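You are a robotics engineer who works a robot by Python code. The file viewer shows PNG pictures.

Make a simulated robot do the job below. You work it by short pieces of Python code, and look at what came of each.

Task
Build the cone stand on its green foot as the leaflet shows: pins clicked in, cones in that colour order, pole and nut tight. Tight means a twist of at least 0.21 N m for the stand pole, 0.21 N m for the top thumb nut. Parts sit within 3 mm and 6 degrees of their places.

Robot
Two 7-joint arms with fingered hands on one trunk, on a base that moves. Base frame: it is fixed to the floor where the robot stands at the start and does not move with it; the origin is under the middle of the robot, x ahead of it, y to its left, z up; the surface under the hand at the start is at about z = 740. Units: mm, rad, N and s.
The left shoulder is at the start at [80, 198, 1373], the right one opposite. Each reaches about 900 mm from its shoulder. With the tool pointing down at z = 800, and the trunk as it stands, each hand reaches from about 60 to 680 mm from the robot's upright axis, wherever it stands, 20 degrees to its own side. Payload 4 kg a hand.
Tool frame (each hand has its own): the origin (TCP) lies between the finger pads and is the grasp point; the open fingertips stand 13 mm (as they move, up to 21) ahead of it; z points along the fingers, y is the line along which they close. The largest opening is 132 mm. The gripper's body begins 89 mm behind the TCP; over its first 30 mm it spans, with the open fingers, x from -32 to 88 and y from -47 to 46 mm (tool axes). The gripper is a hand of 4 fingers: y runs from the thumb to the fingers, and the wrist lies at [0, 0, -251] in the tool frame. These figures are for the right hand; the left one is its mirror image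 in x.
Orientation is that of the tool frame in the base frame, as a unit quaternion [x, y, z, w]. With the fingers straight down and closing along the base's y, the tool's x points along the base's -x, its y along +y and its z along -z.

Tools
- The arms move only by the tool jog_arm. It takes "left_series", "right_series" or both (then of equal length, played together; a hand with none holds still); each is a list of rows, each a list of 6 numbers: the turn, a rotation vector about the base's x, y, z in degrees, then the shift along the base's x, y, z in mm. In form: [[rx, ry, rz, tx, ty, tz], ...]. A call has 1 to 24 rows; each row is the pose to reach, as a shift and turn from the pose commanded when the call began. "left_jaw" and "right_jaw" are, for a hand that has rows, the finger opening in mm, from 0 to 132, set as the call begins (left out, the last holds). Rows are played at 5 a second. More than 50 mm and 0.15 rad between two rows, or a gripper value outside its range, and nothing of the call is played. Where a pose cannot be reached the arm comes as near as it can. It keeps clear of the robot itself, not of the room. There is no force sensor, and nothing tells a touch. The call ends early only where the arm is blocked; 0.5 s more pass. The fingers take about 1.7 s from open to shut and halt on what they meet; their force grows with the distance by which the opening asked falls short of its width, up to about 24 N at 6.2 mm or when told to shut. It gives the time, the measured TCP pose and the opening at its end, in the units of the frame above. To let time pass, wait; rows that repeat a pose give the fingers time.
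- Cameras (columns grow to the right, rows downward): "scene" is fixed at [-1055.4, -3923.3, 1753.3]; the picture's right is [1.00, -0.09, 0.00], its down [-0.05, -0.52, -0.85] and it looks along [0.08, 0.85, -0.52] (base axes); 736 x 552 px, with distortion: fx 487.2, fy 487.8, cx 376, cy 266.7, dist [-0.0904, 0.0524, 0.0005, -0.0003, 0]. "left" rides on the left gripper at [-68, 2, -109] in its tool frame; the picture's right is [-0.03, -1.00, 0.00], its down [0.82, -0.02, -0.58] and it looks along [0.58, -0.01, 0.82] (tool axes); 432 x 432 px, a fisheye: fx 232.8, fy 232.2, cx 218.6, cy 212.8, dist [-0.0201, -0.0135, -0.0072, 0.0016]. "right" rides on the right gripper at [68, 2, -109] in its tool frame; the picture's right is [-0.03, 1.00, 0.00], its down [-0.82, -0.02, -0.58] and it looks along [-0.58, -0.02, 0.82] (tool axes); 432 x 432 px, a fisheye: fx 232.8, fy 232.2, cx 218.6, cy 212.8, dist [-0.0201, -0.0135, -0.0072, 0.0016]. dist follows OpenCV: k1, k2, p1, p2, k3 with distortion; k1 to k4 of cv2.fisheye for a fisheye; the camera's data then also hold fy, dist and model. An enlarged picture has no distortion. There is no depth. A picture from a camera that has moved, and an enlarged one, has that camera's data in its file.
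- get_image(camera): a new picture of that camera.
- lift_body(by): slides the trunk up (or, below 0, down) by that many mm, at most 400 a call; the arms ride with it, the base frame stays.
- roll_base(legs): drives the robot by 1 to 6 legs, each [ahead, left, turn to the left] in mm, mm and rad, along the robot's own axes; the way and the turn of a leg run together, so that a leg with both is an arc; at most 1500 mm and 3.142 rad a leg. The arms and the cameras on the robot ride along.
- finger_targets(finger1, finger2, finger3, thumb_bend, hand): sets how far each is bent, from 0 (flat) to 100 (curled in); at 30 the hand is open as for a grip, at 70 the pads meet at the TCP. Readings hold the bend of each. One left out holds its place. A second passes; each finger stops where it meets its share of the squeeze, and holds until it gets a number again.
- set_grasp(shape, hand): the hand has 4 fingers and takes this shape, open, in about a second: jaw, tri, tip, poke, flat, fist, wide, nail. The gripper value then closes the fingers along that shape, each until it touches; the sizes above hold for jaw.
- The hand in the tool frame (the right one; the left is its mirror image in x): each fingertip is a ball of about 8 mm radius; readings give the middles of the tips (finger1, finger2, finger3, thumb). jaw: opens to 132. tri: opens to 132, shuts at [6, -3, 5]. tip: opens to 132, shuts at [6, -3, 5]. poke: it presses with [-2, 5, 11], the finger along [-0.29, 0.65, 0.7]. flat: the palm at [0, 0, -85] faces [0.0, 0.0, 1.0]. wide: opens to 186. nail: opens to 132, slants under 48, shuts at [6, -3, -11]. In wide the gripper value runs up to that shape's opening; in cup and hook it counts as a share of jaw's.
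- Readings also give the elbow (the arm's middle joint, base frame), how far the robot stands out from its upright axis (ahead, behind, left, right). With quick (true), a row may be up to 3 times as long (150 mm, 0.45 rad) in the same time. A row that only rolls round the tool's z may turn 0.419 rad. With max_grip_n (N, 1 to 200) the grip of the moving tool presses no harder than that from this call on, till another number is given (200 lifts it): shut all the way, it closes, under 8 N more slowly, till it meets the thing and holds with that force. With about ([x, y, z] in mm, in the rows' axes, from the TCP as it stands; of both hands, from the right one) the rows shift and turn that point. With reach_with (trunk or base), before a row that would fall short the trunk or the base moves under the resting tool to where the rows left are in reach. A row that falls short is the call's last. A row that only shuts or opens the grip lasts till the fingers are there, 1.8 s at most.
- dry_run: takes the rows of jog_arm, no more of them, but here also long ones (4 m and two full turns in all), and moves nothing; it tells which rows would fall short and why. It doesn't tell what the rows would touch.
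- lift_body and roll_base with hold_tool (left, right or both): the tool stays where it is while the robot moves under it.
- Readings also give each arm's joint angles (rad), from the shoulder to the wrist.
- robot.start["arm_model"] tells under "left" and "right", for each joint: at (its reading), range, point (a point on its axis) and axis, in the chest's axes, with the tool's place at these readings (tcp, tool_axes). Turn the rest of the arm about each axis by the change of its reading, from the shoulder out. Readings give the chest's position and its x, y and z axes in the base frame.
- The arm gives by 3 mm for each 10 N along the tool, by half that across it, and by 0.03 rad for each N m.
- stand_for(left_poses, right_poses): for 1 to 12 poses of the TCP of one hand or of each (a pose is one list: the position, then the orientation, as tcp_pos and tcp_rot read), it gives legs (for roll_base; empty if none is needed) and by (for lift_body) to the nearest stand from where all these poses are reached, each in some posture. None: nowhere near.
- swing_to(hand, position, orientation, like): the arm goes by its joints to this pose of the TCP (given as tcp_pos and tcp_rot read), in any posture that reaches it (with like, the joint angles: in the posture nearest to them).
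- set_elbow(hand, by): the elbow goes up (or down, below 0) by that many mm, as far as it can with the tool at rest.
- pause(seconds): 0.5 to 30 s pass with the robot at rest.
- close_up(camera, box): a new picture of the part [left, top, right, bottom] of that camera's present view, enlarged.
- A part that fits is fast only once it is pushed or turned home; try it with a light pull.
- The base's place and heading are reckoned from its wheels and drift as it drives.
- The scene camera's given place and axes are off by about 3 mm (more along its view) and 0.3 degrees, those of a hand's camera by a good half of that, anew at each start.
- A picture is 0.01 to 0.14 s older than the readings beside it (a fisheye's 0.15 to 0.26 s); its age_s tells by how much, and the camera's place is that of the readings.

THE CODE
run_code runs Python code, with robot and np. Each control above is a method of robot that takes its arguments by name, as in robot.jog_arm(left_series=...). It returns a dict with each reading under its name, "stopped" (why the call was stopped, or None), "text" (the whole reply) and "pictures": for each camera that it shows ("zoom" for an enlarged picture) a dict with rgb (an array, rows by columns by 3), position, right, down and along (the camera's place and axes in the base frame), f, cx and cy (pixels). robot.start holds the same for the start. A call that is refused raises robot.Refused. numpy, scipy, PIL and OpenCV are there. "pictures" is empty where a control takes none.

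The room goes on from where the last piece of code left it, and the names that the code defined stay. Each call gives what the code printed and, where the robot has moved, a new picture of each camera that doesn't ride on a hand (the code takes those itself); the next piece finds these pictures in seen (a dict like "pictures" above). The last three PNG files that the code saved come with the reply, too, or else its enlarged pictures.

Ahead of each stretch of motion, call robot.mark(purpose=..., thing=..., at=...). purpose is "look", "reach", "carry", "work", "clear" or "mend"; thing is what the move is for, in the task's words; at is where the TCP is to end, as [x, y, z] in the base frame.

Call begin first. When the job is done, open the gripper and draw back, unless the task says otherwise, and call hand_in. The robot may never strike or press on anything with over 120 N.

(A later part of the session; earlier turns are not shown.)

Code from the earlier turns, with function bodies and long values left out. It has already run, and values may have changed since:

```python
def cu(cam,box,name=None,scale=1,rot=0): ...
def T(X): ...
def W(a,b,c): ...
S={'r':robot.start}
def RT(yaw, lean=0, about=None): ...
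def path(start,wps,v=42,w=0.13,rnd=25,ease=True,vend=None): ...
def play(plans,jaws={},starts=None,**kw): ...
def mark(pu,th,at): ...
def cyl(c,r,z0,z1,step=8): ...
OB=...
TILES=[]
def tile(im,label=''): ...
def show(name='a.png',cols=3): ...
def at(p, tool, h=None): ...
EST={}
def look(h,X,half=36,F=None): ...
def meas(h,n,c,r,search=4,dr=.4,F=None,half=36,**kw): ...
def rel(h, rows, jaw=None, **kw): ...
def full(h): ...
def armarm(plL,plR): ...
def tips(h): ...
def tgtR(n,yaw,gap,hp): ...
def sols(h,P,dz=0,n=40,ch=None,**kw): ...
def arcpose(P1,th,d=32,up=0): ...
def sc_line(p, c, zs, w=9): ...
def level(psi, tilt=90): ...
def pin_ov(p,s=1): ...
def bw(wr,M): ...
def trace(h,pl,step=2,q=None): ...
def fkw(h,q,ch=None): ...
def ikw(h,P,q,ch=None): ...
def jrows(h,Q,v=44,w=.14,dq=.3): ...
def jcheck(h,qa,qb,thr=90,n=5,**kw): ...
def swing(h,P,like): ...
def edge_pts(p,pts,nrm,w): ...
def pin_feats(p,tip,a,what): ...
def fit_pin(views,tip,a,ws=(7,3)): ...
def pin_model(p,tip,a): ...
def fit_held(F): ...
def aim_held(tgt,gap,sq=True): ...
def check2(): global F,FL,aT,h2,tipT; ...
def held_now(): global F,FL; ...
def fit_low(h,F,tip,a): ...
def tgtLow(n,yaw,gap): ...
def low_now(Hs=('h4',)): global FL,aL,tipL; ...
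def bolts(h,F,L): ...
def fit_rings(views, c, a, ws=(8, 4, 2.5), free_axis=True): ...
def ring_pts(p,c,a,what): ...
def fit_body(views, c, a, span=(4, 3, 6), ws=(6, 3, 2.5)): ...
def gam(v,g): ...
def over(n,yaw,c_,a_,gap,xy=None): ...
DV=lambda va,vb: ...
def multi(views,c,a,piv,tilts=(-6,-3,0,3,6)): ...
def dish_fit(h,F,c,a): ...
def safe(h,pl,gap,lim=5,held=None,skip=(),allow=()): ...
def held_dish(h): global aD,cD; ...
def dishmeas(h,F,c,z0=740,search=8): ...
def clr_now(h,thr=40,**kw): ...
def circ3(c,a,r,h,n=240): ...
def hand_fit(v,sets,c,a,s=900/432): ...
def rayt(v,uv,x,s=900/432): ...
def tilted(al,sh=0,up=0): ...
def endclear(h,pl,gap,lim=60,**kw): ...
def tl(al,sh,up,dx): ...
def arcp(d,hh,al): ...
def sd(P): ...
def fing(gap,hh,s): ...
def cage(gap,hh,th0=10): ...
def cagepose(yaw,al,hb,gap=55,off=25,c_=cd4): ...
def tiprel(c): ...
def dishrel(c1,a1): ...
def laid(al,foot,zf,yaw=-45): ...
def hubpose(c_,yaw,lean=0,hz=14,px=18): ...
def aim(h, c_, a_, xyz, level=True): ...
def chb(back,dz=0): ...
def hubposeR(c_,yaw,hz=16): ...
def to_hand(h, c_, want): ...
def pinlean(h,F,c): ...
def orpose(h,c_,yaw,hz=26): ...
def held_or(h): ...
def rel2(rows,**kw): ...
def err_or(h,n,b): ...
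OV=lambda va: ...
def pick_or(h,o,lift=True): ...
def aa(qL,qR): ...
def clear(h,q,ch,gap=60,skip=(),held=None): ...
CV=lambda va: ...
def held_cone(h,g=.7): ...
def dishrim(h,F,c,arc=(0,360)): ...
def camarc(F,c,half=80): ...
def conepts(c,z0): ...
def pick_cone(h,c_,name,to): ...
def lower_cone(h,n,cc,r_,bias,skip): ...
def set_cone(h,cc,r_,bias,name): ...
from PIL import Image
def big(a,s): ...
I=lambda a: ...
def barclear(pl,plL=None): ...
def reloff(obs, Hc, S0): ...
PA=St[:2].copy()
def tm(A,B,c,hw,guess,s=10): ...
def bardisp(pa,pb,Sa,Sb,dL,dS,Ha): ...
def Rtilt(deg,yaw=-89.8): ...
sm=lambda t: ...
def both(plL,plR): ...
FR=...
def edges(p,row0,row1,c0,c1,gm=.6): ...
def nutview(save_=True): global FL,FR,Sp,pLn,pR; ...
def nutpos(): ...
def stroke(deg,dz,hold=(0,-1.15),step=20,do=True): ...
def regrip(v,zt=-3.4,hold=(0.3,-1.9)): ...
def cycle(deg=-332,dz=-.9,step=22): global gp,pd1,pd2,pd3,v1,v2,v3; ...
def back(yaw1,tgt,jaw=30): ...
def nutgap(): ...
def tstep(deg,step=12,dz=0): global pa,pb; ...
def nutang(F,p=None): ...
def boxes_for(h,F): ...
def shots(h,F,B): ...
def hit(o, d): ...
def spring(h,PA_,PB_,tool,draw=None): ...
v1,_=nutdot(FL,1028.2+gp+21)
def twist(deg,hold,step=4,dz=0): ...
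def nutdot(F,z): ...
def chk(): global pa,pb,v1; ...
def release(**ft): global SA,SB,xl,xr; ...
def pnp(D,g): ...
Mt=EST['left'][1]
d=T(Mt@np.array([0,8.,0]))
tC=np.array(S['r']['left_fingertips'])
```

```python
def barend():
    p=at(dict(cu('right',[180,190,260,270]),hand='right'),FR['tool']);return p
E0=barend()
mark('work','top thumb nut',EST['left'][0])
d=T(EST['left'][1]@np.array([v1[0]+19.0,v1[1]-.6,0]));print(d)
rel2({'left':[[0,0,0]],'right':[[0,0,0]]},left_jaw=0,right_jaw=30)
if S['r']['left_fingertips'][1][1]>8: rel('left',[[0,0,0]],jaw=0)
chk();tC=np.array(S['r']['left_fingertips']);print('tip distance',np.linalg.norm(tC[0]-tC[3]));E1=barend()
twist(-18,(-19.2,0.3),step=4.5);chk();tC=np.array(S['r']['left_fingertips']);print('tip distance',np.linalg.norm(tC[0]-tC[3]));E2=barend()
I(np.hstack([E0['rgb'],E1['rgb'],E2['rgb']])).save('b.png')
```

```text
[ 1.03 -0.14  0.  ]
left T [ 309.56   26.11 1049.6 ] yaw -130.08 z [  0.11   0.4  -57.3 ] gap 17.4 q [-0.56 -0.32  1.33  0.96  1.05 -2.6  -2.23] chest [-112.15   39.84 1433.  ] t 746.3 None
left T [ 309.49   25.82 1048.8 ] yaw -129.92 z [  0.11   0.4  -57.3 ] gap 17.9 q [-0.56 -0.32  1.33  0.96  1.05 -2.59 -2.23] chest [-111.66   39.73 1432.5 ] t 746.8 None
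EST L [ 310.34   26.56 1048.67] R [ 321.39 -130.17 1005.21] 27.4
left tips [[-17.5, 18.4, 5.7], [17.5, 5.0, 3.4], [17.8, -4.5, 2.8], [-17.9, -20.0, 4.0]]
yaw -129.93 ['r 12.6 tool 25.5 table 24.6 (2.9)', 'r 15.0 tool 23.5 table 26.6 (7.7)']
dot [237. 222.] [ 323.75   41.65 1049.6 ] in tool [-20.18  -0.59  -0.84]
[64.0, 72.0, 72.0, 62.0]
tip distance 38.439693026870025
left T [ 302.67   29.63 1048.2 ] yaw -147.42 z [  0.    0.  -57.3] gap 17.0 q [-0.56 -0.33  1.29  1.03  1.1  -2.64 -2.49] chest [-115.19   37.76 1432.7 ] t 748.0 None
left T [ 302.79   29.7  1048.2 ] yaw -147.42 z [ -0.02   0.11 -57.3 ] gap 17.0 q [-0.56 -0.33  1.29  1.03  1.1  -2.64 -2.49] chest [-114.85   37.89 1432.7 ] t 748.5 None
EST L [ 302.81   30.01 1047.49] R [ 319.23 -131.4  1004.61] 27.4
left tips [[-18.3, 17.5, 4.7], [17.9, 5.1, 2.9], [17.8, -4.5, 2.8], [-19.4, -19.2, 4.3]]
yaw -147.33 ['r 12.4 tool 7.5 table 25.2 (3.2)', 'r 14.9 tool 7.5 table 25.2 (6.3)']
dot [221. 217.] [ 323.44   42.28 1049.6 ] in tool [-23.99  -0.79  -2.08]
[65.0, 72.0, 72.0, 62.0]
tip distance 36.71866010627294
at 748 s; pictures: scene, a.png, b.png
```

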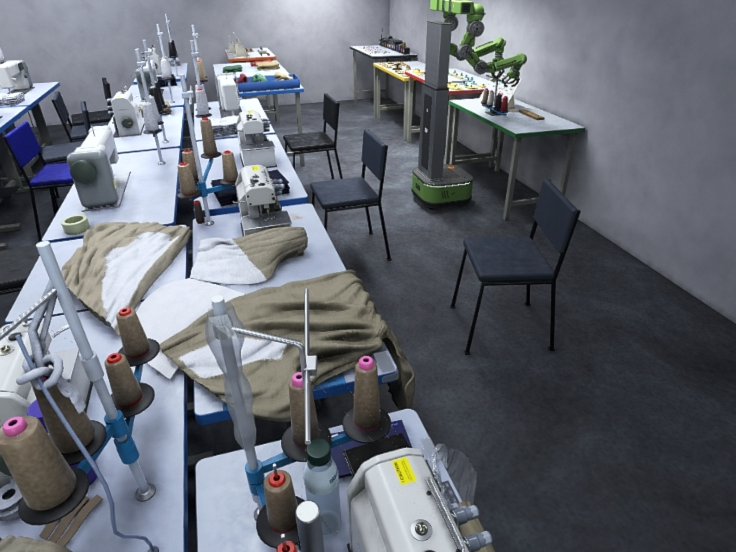

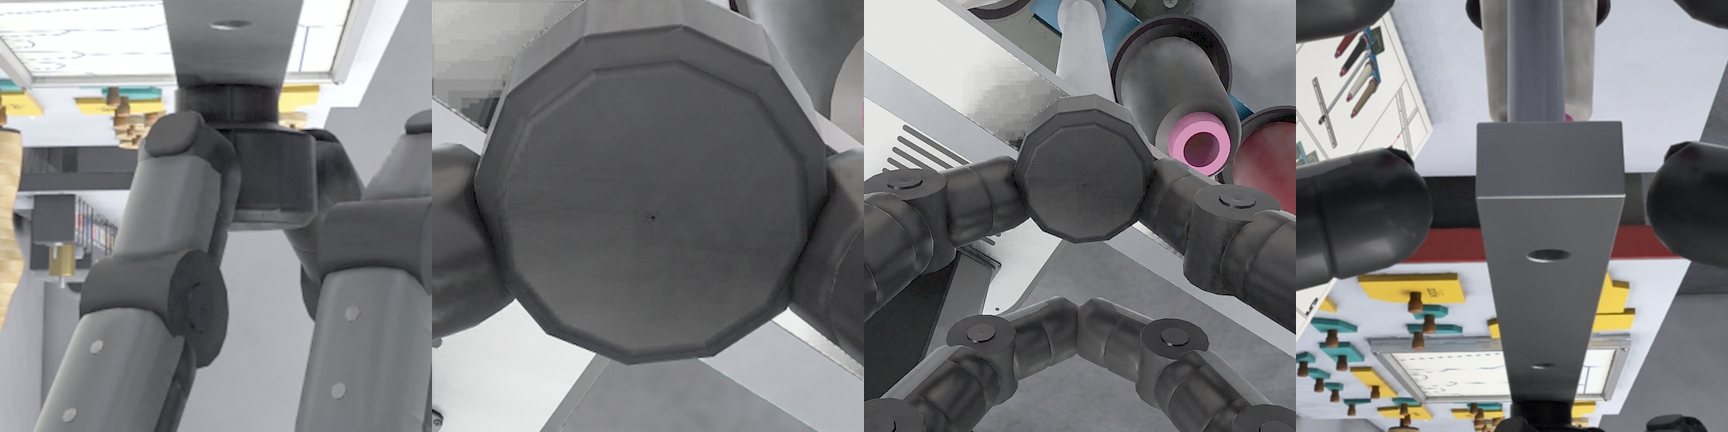

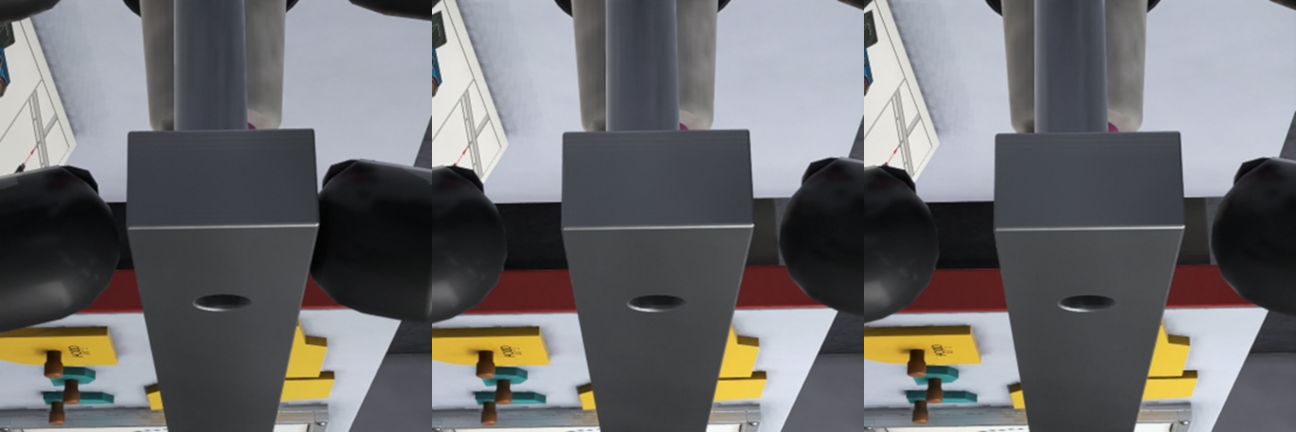

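```python
release(finger1=55,finger2=55,finger3=55,thumb_bend=55)
E3=barend();I(np.hstack([E1['rgb'],E2['rgb'],E3['rgb']])).save('c.png')
```

```text
left T [ 305.76   31.49 1047.8 ] yaw -147.72 z [  0.19   0.26 -57.3 ] gap 50.3 q [-0.56 -0.33  1.29  1.03  1.1  -2.65 -2.5 ] chest [-111.78   39.65 1433.3 ] t 750.3 None
EST L [ 305.51   31.73 1048.36] R [ 320.85 -130.5  1005.57] 27.4
left tips [[-17.3, 33.0, 5.2], [17.6, 32.1, 5.7], [17.1, -32.9, 4.8], [-18.7, -32.9, 4.5]]
yaw -147.77 ['r 12.4 tool 6.5 table 25.7 (3.4)', 'r 15.0 tool 6.5 table 25.7 (7.7)']
dot [228. 227.] [ 322.79   41.53 1049.6 ] in tool [-19.85  -0.92  -1.15]
[55.0, 55.0, 55.0, 55.0]
86 points, median res 0.36 mrad; shift [2.97 2.76 0.39] turn mrad [ 0.78 -1.45 -7.81] +- [0.35 0.12 0.16]
19 points, median res 0.10 mrad; shift [0.51 0.13 0.28] turn mrad [-0.7   0.66 -0.27] +- [0.41 0.3  0.07]
arm gave [2.39 2.59 0.21] turn [ 1.48 -2.11 -7.53] force on nut [15.92 17.3   0.7 ]
twist at TCP 0.251, about the nut 0.390
at 750 s; pictures: scene, a.png, b.png, c.png
```

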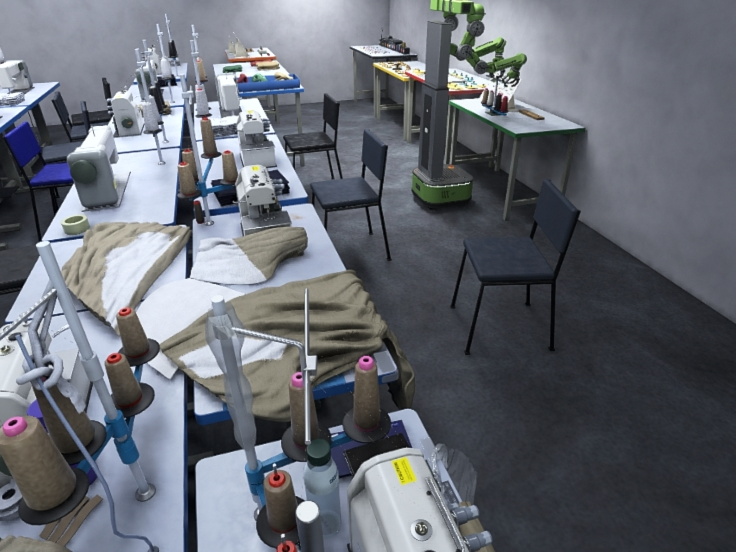

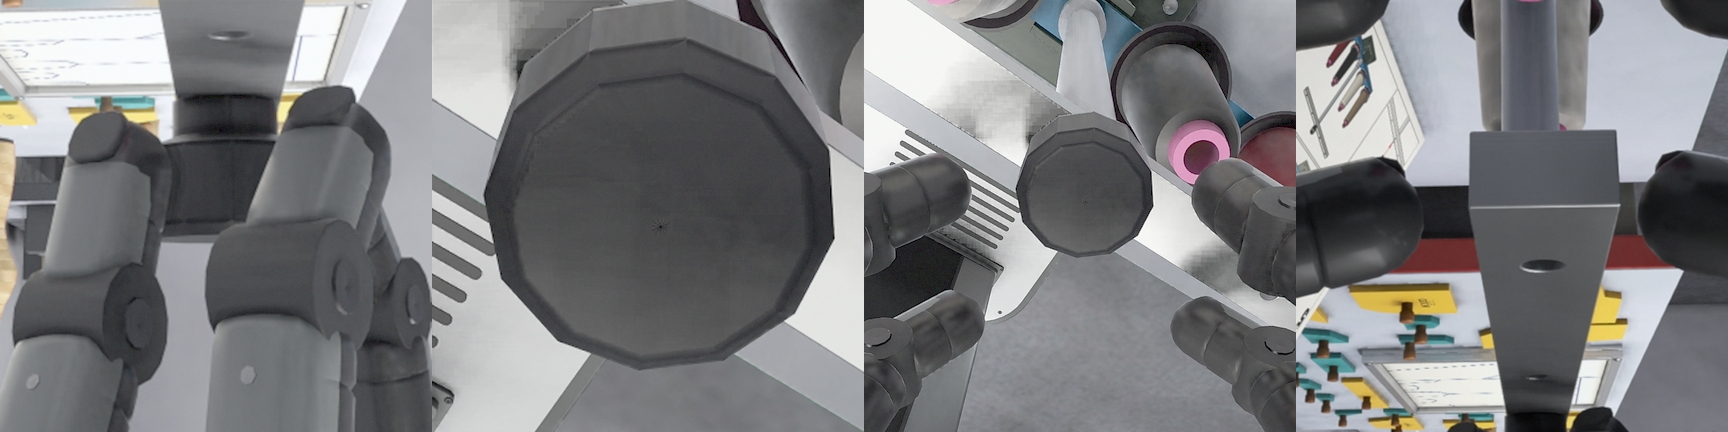

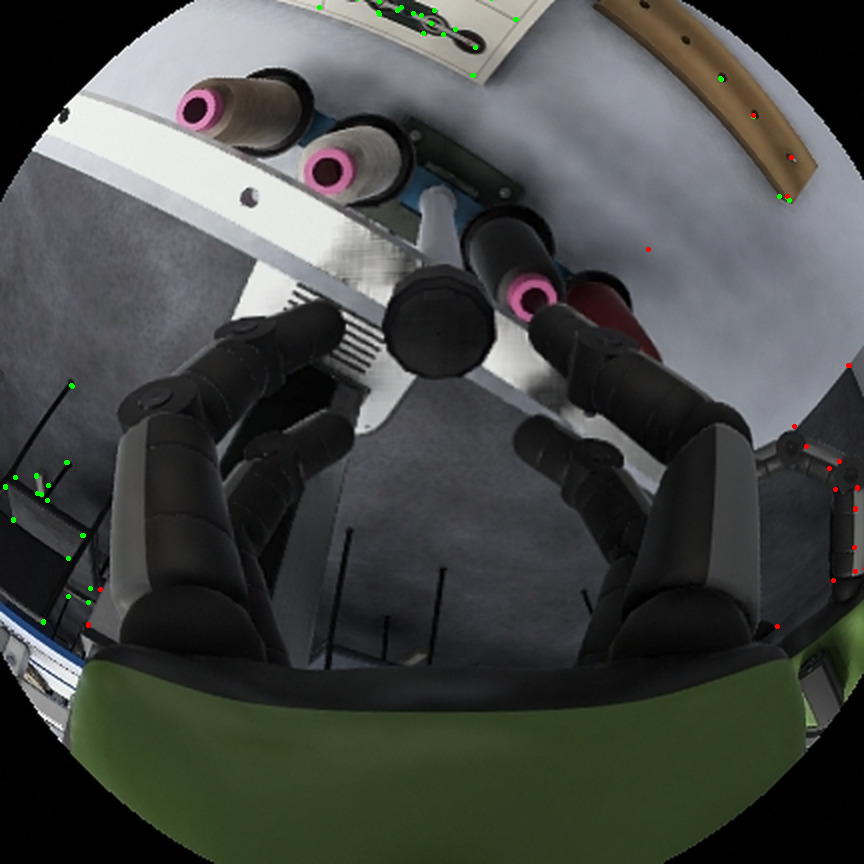

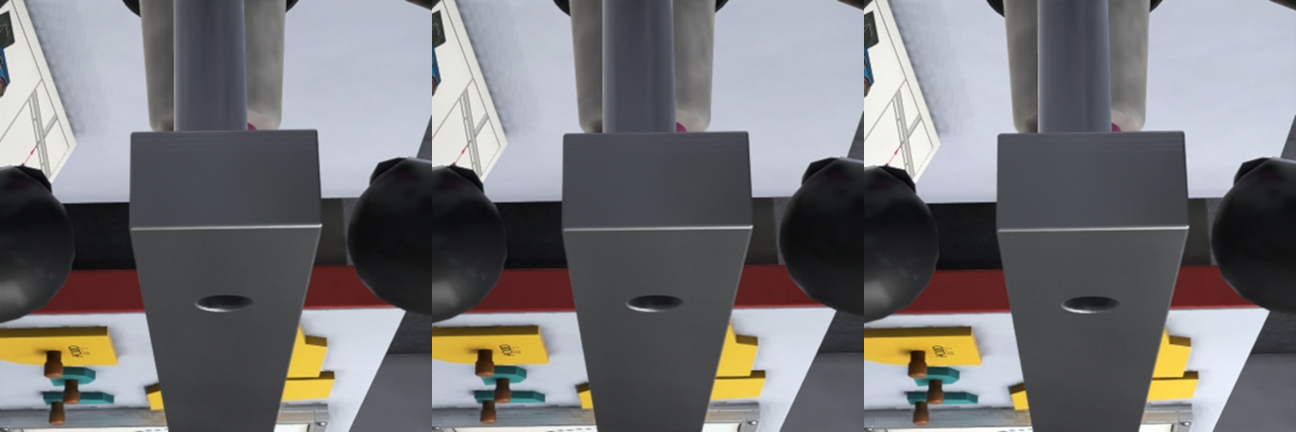

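```python
OB['nut']=cyl((322.5,42.2),15.3,1028,1050)
p0=T(EST['left'][0]);q0=T(EST['right'][0])
plL=path(EST['left'],[(W(p0[0],p0[1],1092),None),(W(300,190,1098),RT(-115)),(W(290,330,1075),RT(-85))],v=38,rnd=12)
plR=path(EST['right'],[(W(q0[0],q0[1]-50,q0[2]+12),None),(W(310,-275,1040),Rtilt(18))],v=30,rnd=12)
okL=safe('left',plL,100,lim=4,allow=('pole','nut'));okR=safe('right',plR,100,lim=4);armarm(plL,plR);t=both(plL,plR);print(okL,okR)
if okL and okR and t.startswith('every'):
    mark('clear','cone stand',plL[-1][0])
    play({'left':plL,'right':plR},{'left':100,'right':100},{'left':EST['left'],'right':EST['right']})
    FL=full('left');FR=full('right')
    Image.fromarray(np.hstack([big(FL['rgb'],2),big(FR['rgb'],2)])).save('a.png')
    Sp=look('scene',W(330,42,900),34);I(big(Sp['rgb'],2)).save('b.png')
```

```text
left 12 rows; col 57 q [ 0.27 -0.67  1.55  1.15  1.2  -2.76 -2.13] {'gbar': (24, 'fing', 0), 'nut': (30, 'fing', 3)}
left hand would fall short: row 10, 11, 12, 13 (row 10: the arm would meet the robot's body; short by 17.0 mm and 0.07 rad; another posture of the arm reaches the last pose; with reach_with the robot looks for a place from which the rows are in reach)
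right 7 rows; col 88 q [ 0.52 -0.41  1.39  0.91  2.23  2.77 -1.62] {}
every row is in reach
arm-arm (84, 0)
left hand would fall short: row 10, 11, 12 (row 10: the arm would meet the robot's body; short by 17.0 mm and 0.07 rad; another posture of the arm reaches the last pose; with reach_with the robot looks for a place from which the rows are in reach)
left fingertips at the last pose, as now bent (base frame): [[173.0, 393.0, 1071.0], [184.0, 359.0, 1070.0], [246.0, 379.0, 1072.0], [235.0, 414.0, 1072.0]]
right fingertips at the last pose, as now bent (base frame): [[347.0, -224.0, 1045.0], [339.0, 
False True
at 750 s; pictures: scene
```

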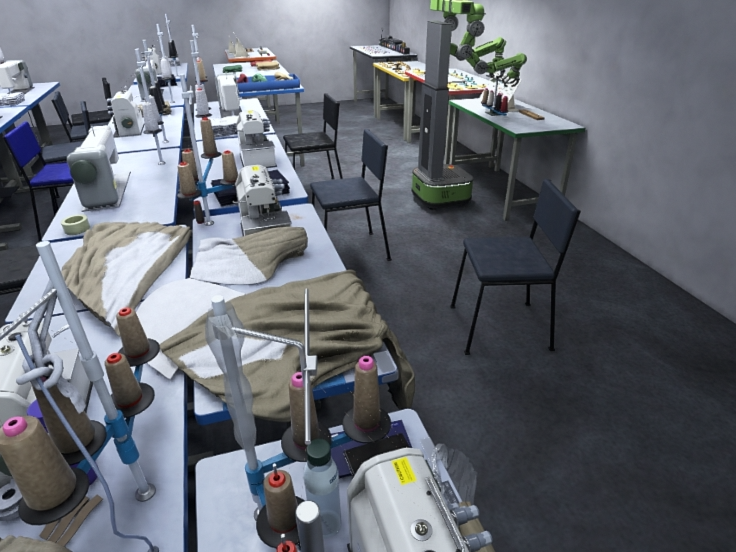

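```python
for end,yw in (((400,290,1120),-100),((385,240,1130),-110),((360,200,1140),-120)):
    plL=path(EST['left'],[(W(p0[0],p0[1],1092),None),(W(*end),RT(yw))],v=38,rnd=12)
    okL=safe('left',plL,100,lim=4,allow=('pole','nut'))
    if okL: break
endclear('left',plL,100,lim=150);armarm(plL,plR);t=both(plL,plR)
if okL and okR and t.startswith('every'):
    mark('clear','cone stand',plL[-1][0])
    play({'left':plL,'right':plR},{'left':100,'right':100},{'left':EST['left'],'right':EST['right']})
    FL=full('left');FR=full('right')
    Image.fromarray(np.hstack([big(FL['rgb'],2),big(FR['rgb'],2)])).save('a.png')
    Sp=look('scene',W(330,42,900),34);I(big(Sp['rgb'],2)).save('b.png')
```

```text
left 10 rows; col 112 q [ 0.11 -0.14  1.5   0.67  1.2  -2.76 -2.23] {'gbar': (25, 'fing', 0)}
every row is in reach
  end {'leaflet': (145, 'fing'), 'gbar': (96, 'fing')}
arm-arm (85, 0)
every row is in reach
left fingertips at the last pose, as now bent (base frame): [[292.0, 388.0, 1116.0], [294.0, 352.0, 1115.0], [359.0, 355.0, 1117.0], [358.0, 392.0, 1117.0]]
right fingertips at the last pose, as now bent (base frame): [[347.0, -224.0, 1045.0], [339.0, -191.0, 1056.0], [384.0, -181.0, 1056.0], [392.0, -215.0, 1045.0]]
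left T [ 401.86  289.99 1121.5 ] yaw -100.10 z [  0.03  -0.25 -57.3 ] gap 98.1 q [ 0.11 -0.14  1.53  0.64  1.19 -2.73 -2.26] chest [-111.06   41.03 1433.2 ] t 752.6 None
right T [ 311.76 -275.84 1041.6 ] yaw -90.03 z [ -0.01  17.8  -54.47] gap 99.6 q [ 0.53 -0.43  1.47  0.83  2.3   2.69 -1.55] chest [-111.06   41.03 1433.2 ] t 752.6 None
at 753 s; pictures: scene, a.png, b.png
```

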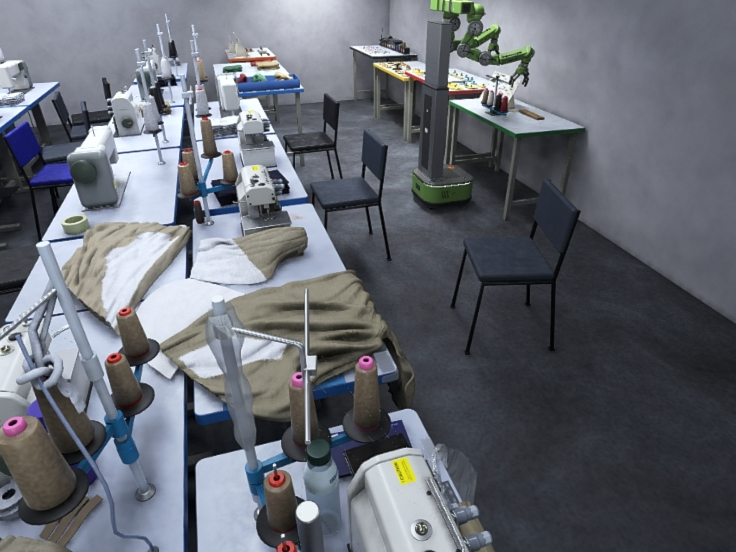

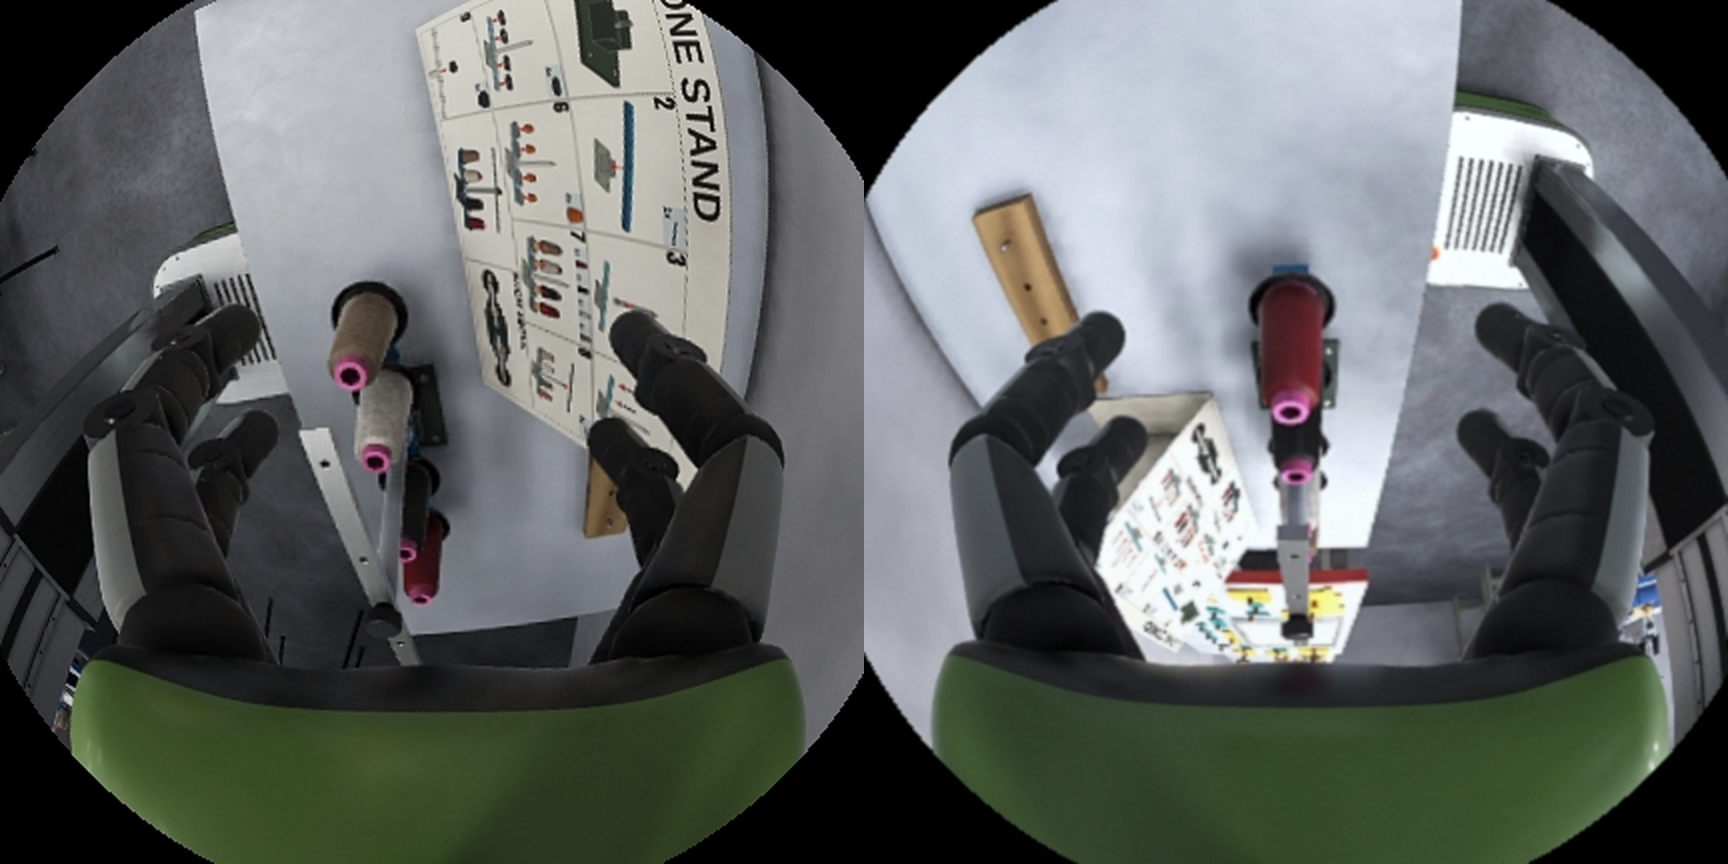

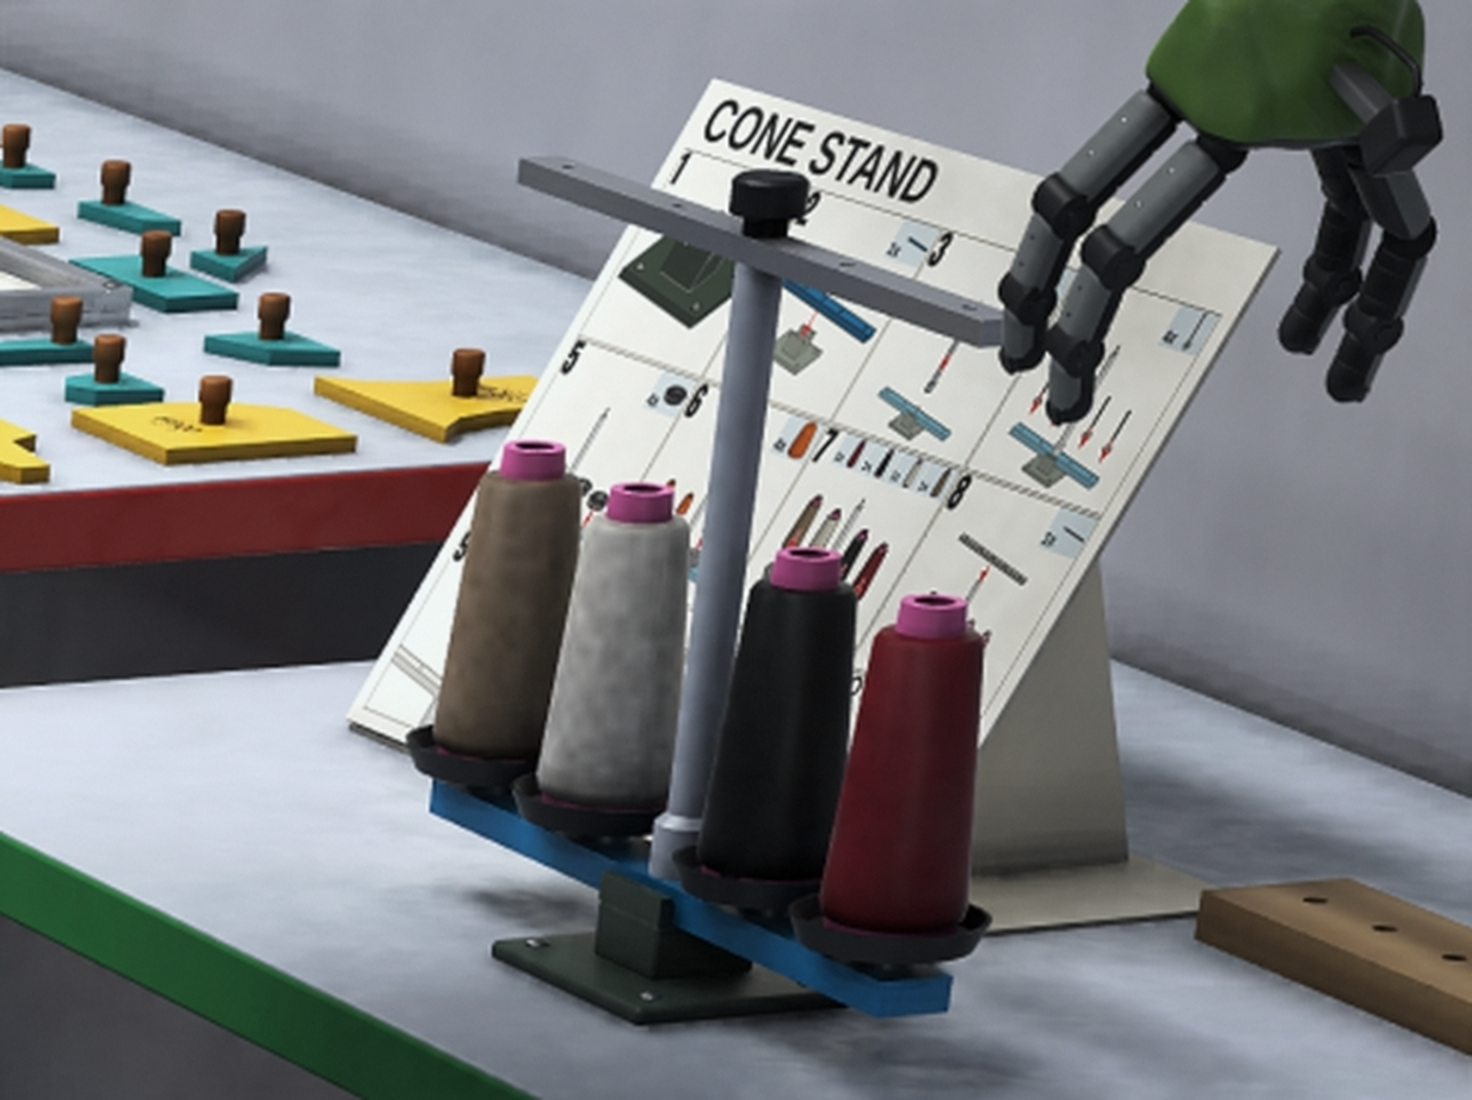

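```python
TILES.clear()
hs=[meas('left','g%d'%s_,np.array([322.3+s_*.01,42.3+s_,1028.2]),3.3,6,.3,F=FL,half=20) for s_ in (155,65,-65)]
cs=[meas('left','c%d'%s_,np.array([322,42+s_,921.]),12.5,8,.6,F=FL,half=22) for s_ in (155,65,-65,-155)]
an=lambda a,b:np.degrees(np.arctan2(b[0]-a[0],a[1]-b[1]))
print('bar',an(hs[0],hs[2]),'cones',an(cs[0],cs[3]))
TILES.clear()
tile(I(gam(cu('left',[215,60,275,120]),.7)['rgb']).rotate(90),'done')
tile(I(gam(cu('left',[220,128,290,198]),.7)['rgb']).rotate(90),'above')
tile(I(gam(cu('left',[205,5,265,65]),.7)['rgb']).rotate(90),'9')
tile(I(gam(look('right',W(PA[0],PA[1],1034),14,F=FR),.6)['rgb']).rotate(180),'nut right')
tile(I(gam(look('left',W(PA[0],PA[1],1034),16,F=FL),.5)['rgb']).rotate(180),'nut left')
tile(I(gam(look('right',W(599,-188,770),24,F=FR),.8)['rgb']),'rack')
show('a.png',3)
s0=robot.start['pictures']['scene']['rgb'];s1=robot.get_image(camera='scene')['pictures']['scene']['rgb']
I(np.hstack([s0,s1])).save('b.png')
```

```text
g155 323.17 198.99 z1028.2 r3.15
g65 322.16 109.29 z1028.2 r3.07
g-65 320.60 -20.05 z1028.2 r3.00
c155 321.10 197.34 z921.0 r12.46
c65 320.86 110.16 z921.0 r12.42
c-65 320.79 -18.99 z921.0 r12.28
c-155 321.37 -110.10 z921.0 r12.36
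bar -0.6712905582408358 cones 0.05027317505231701
at 753 s; pictures: a.png, b.png
```

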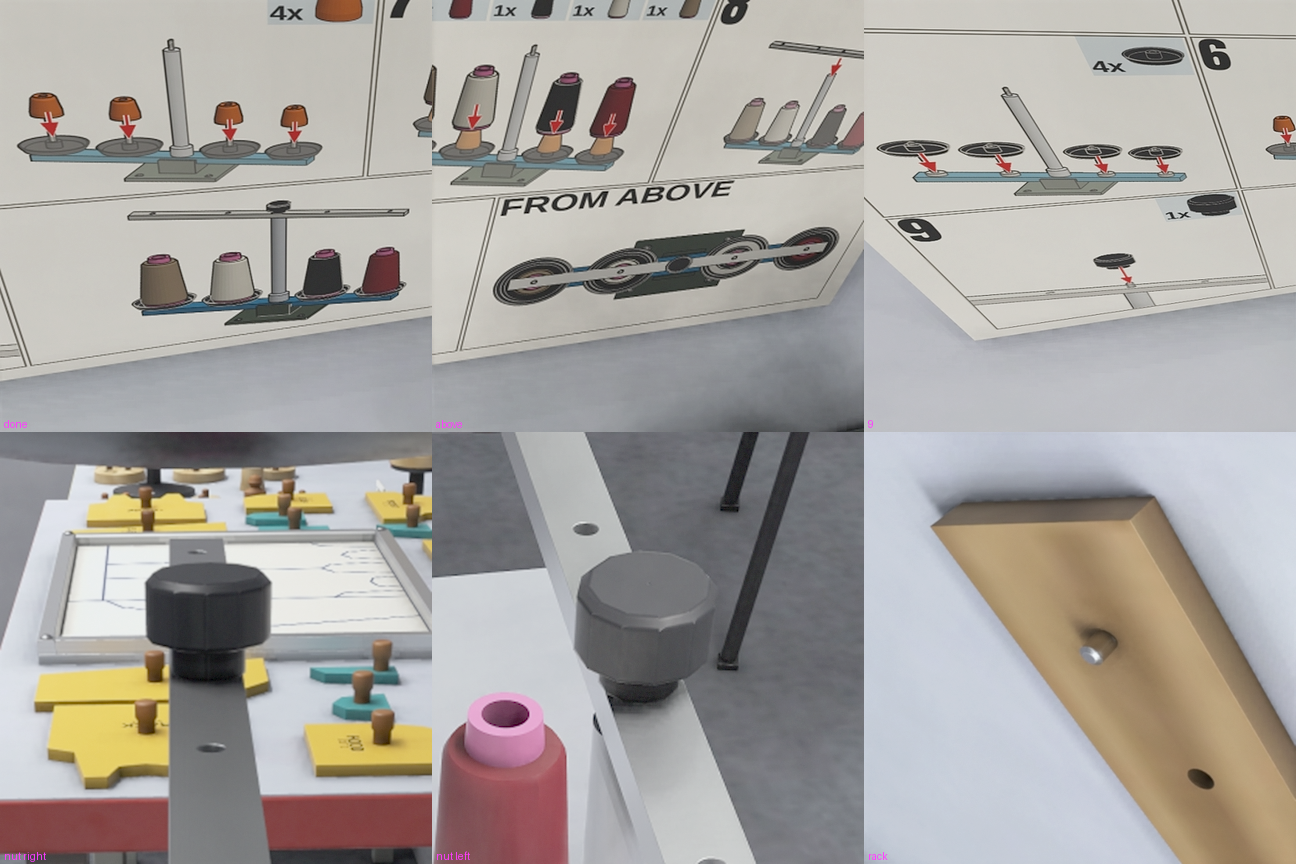

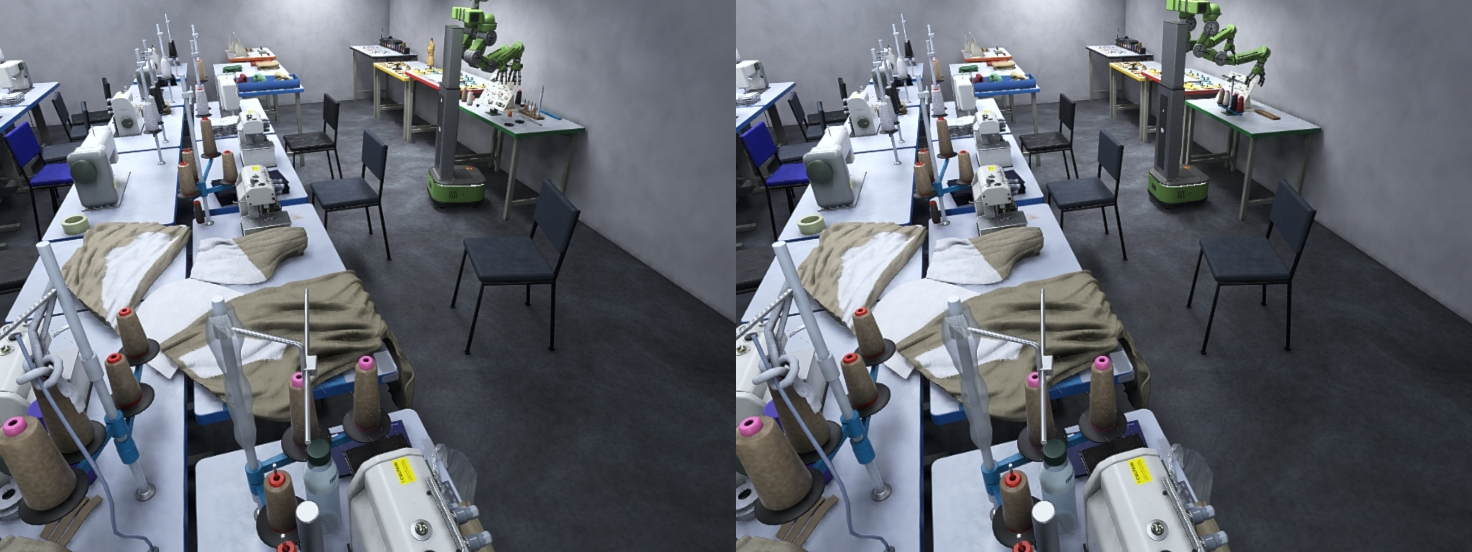

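Request:
hand_in()

```text
Handed in.
```

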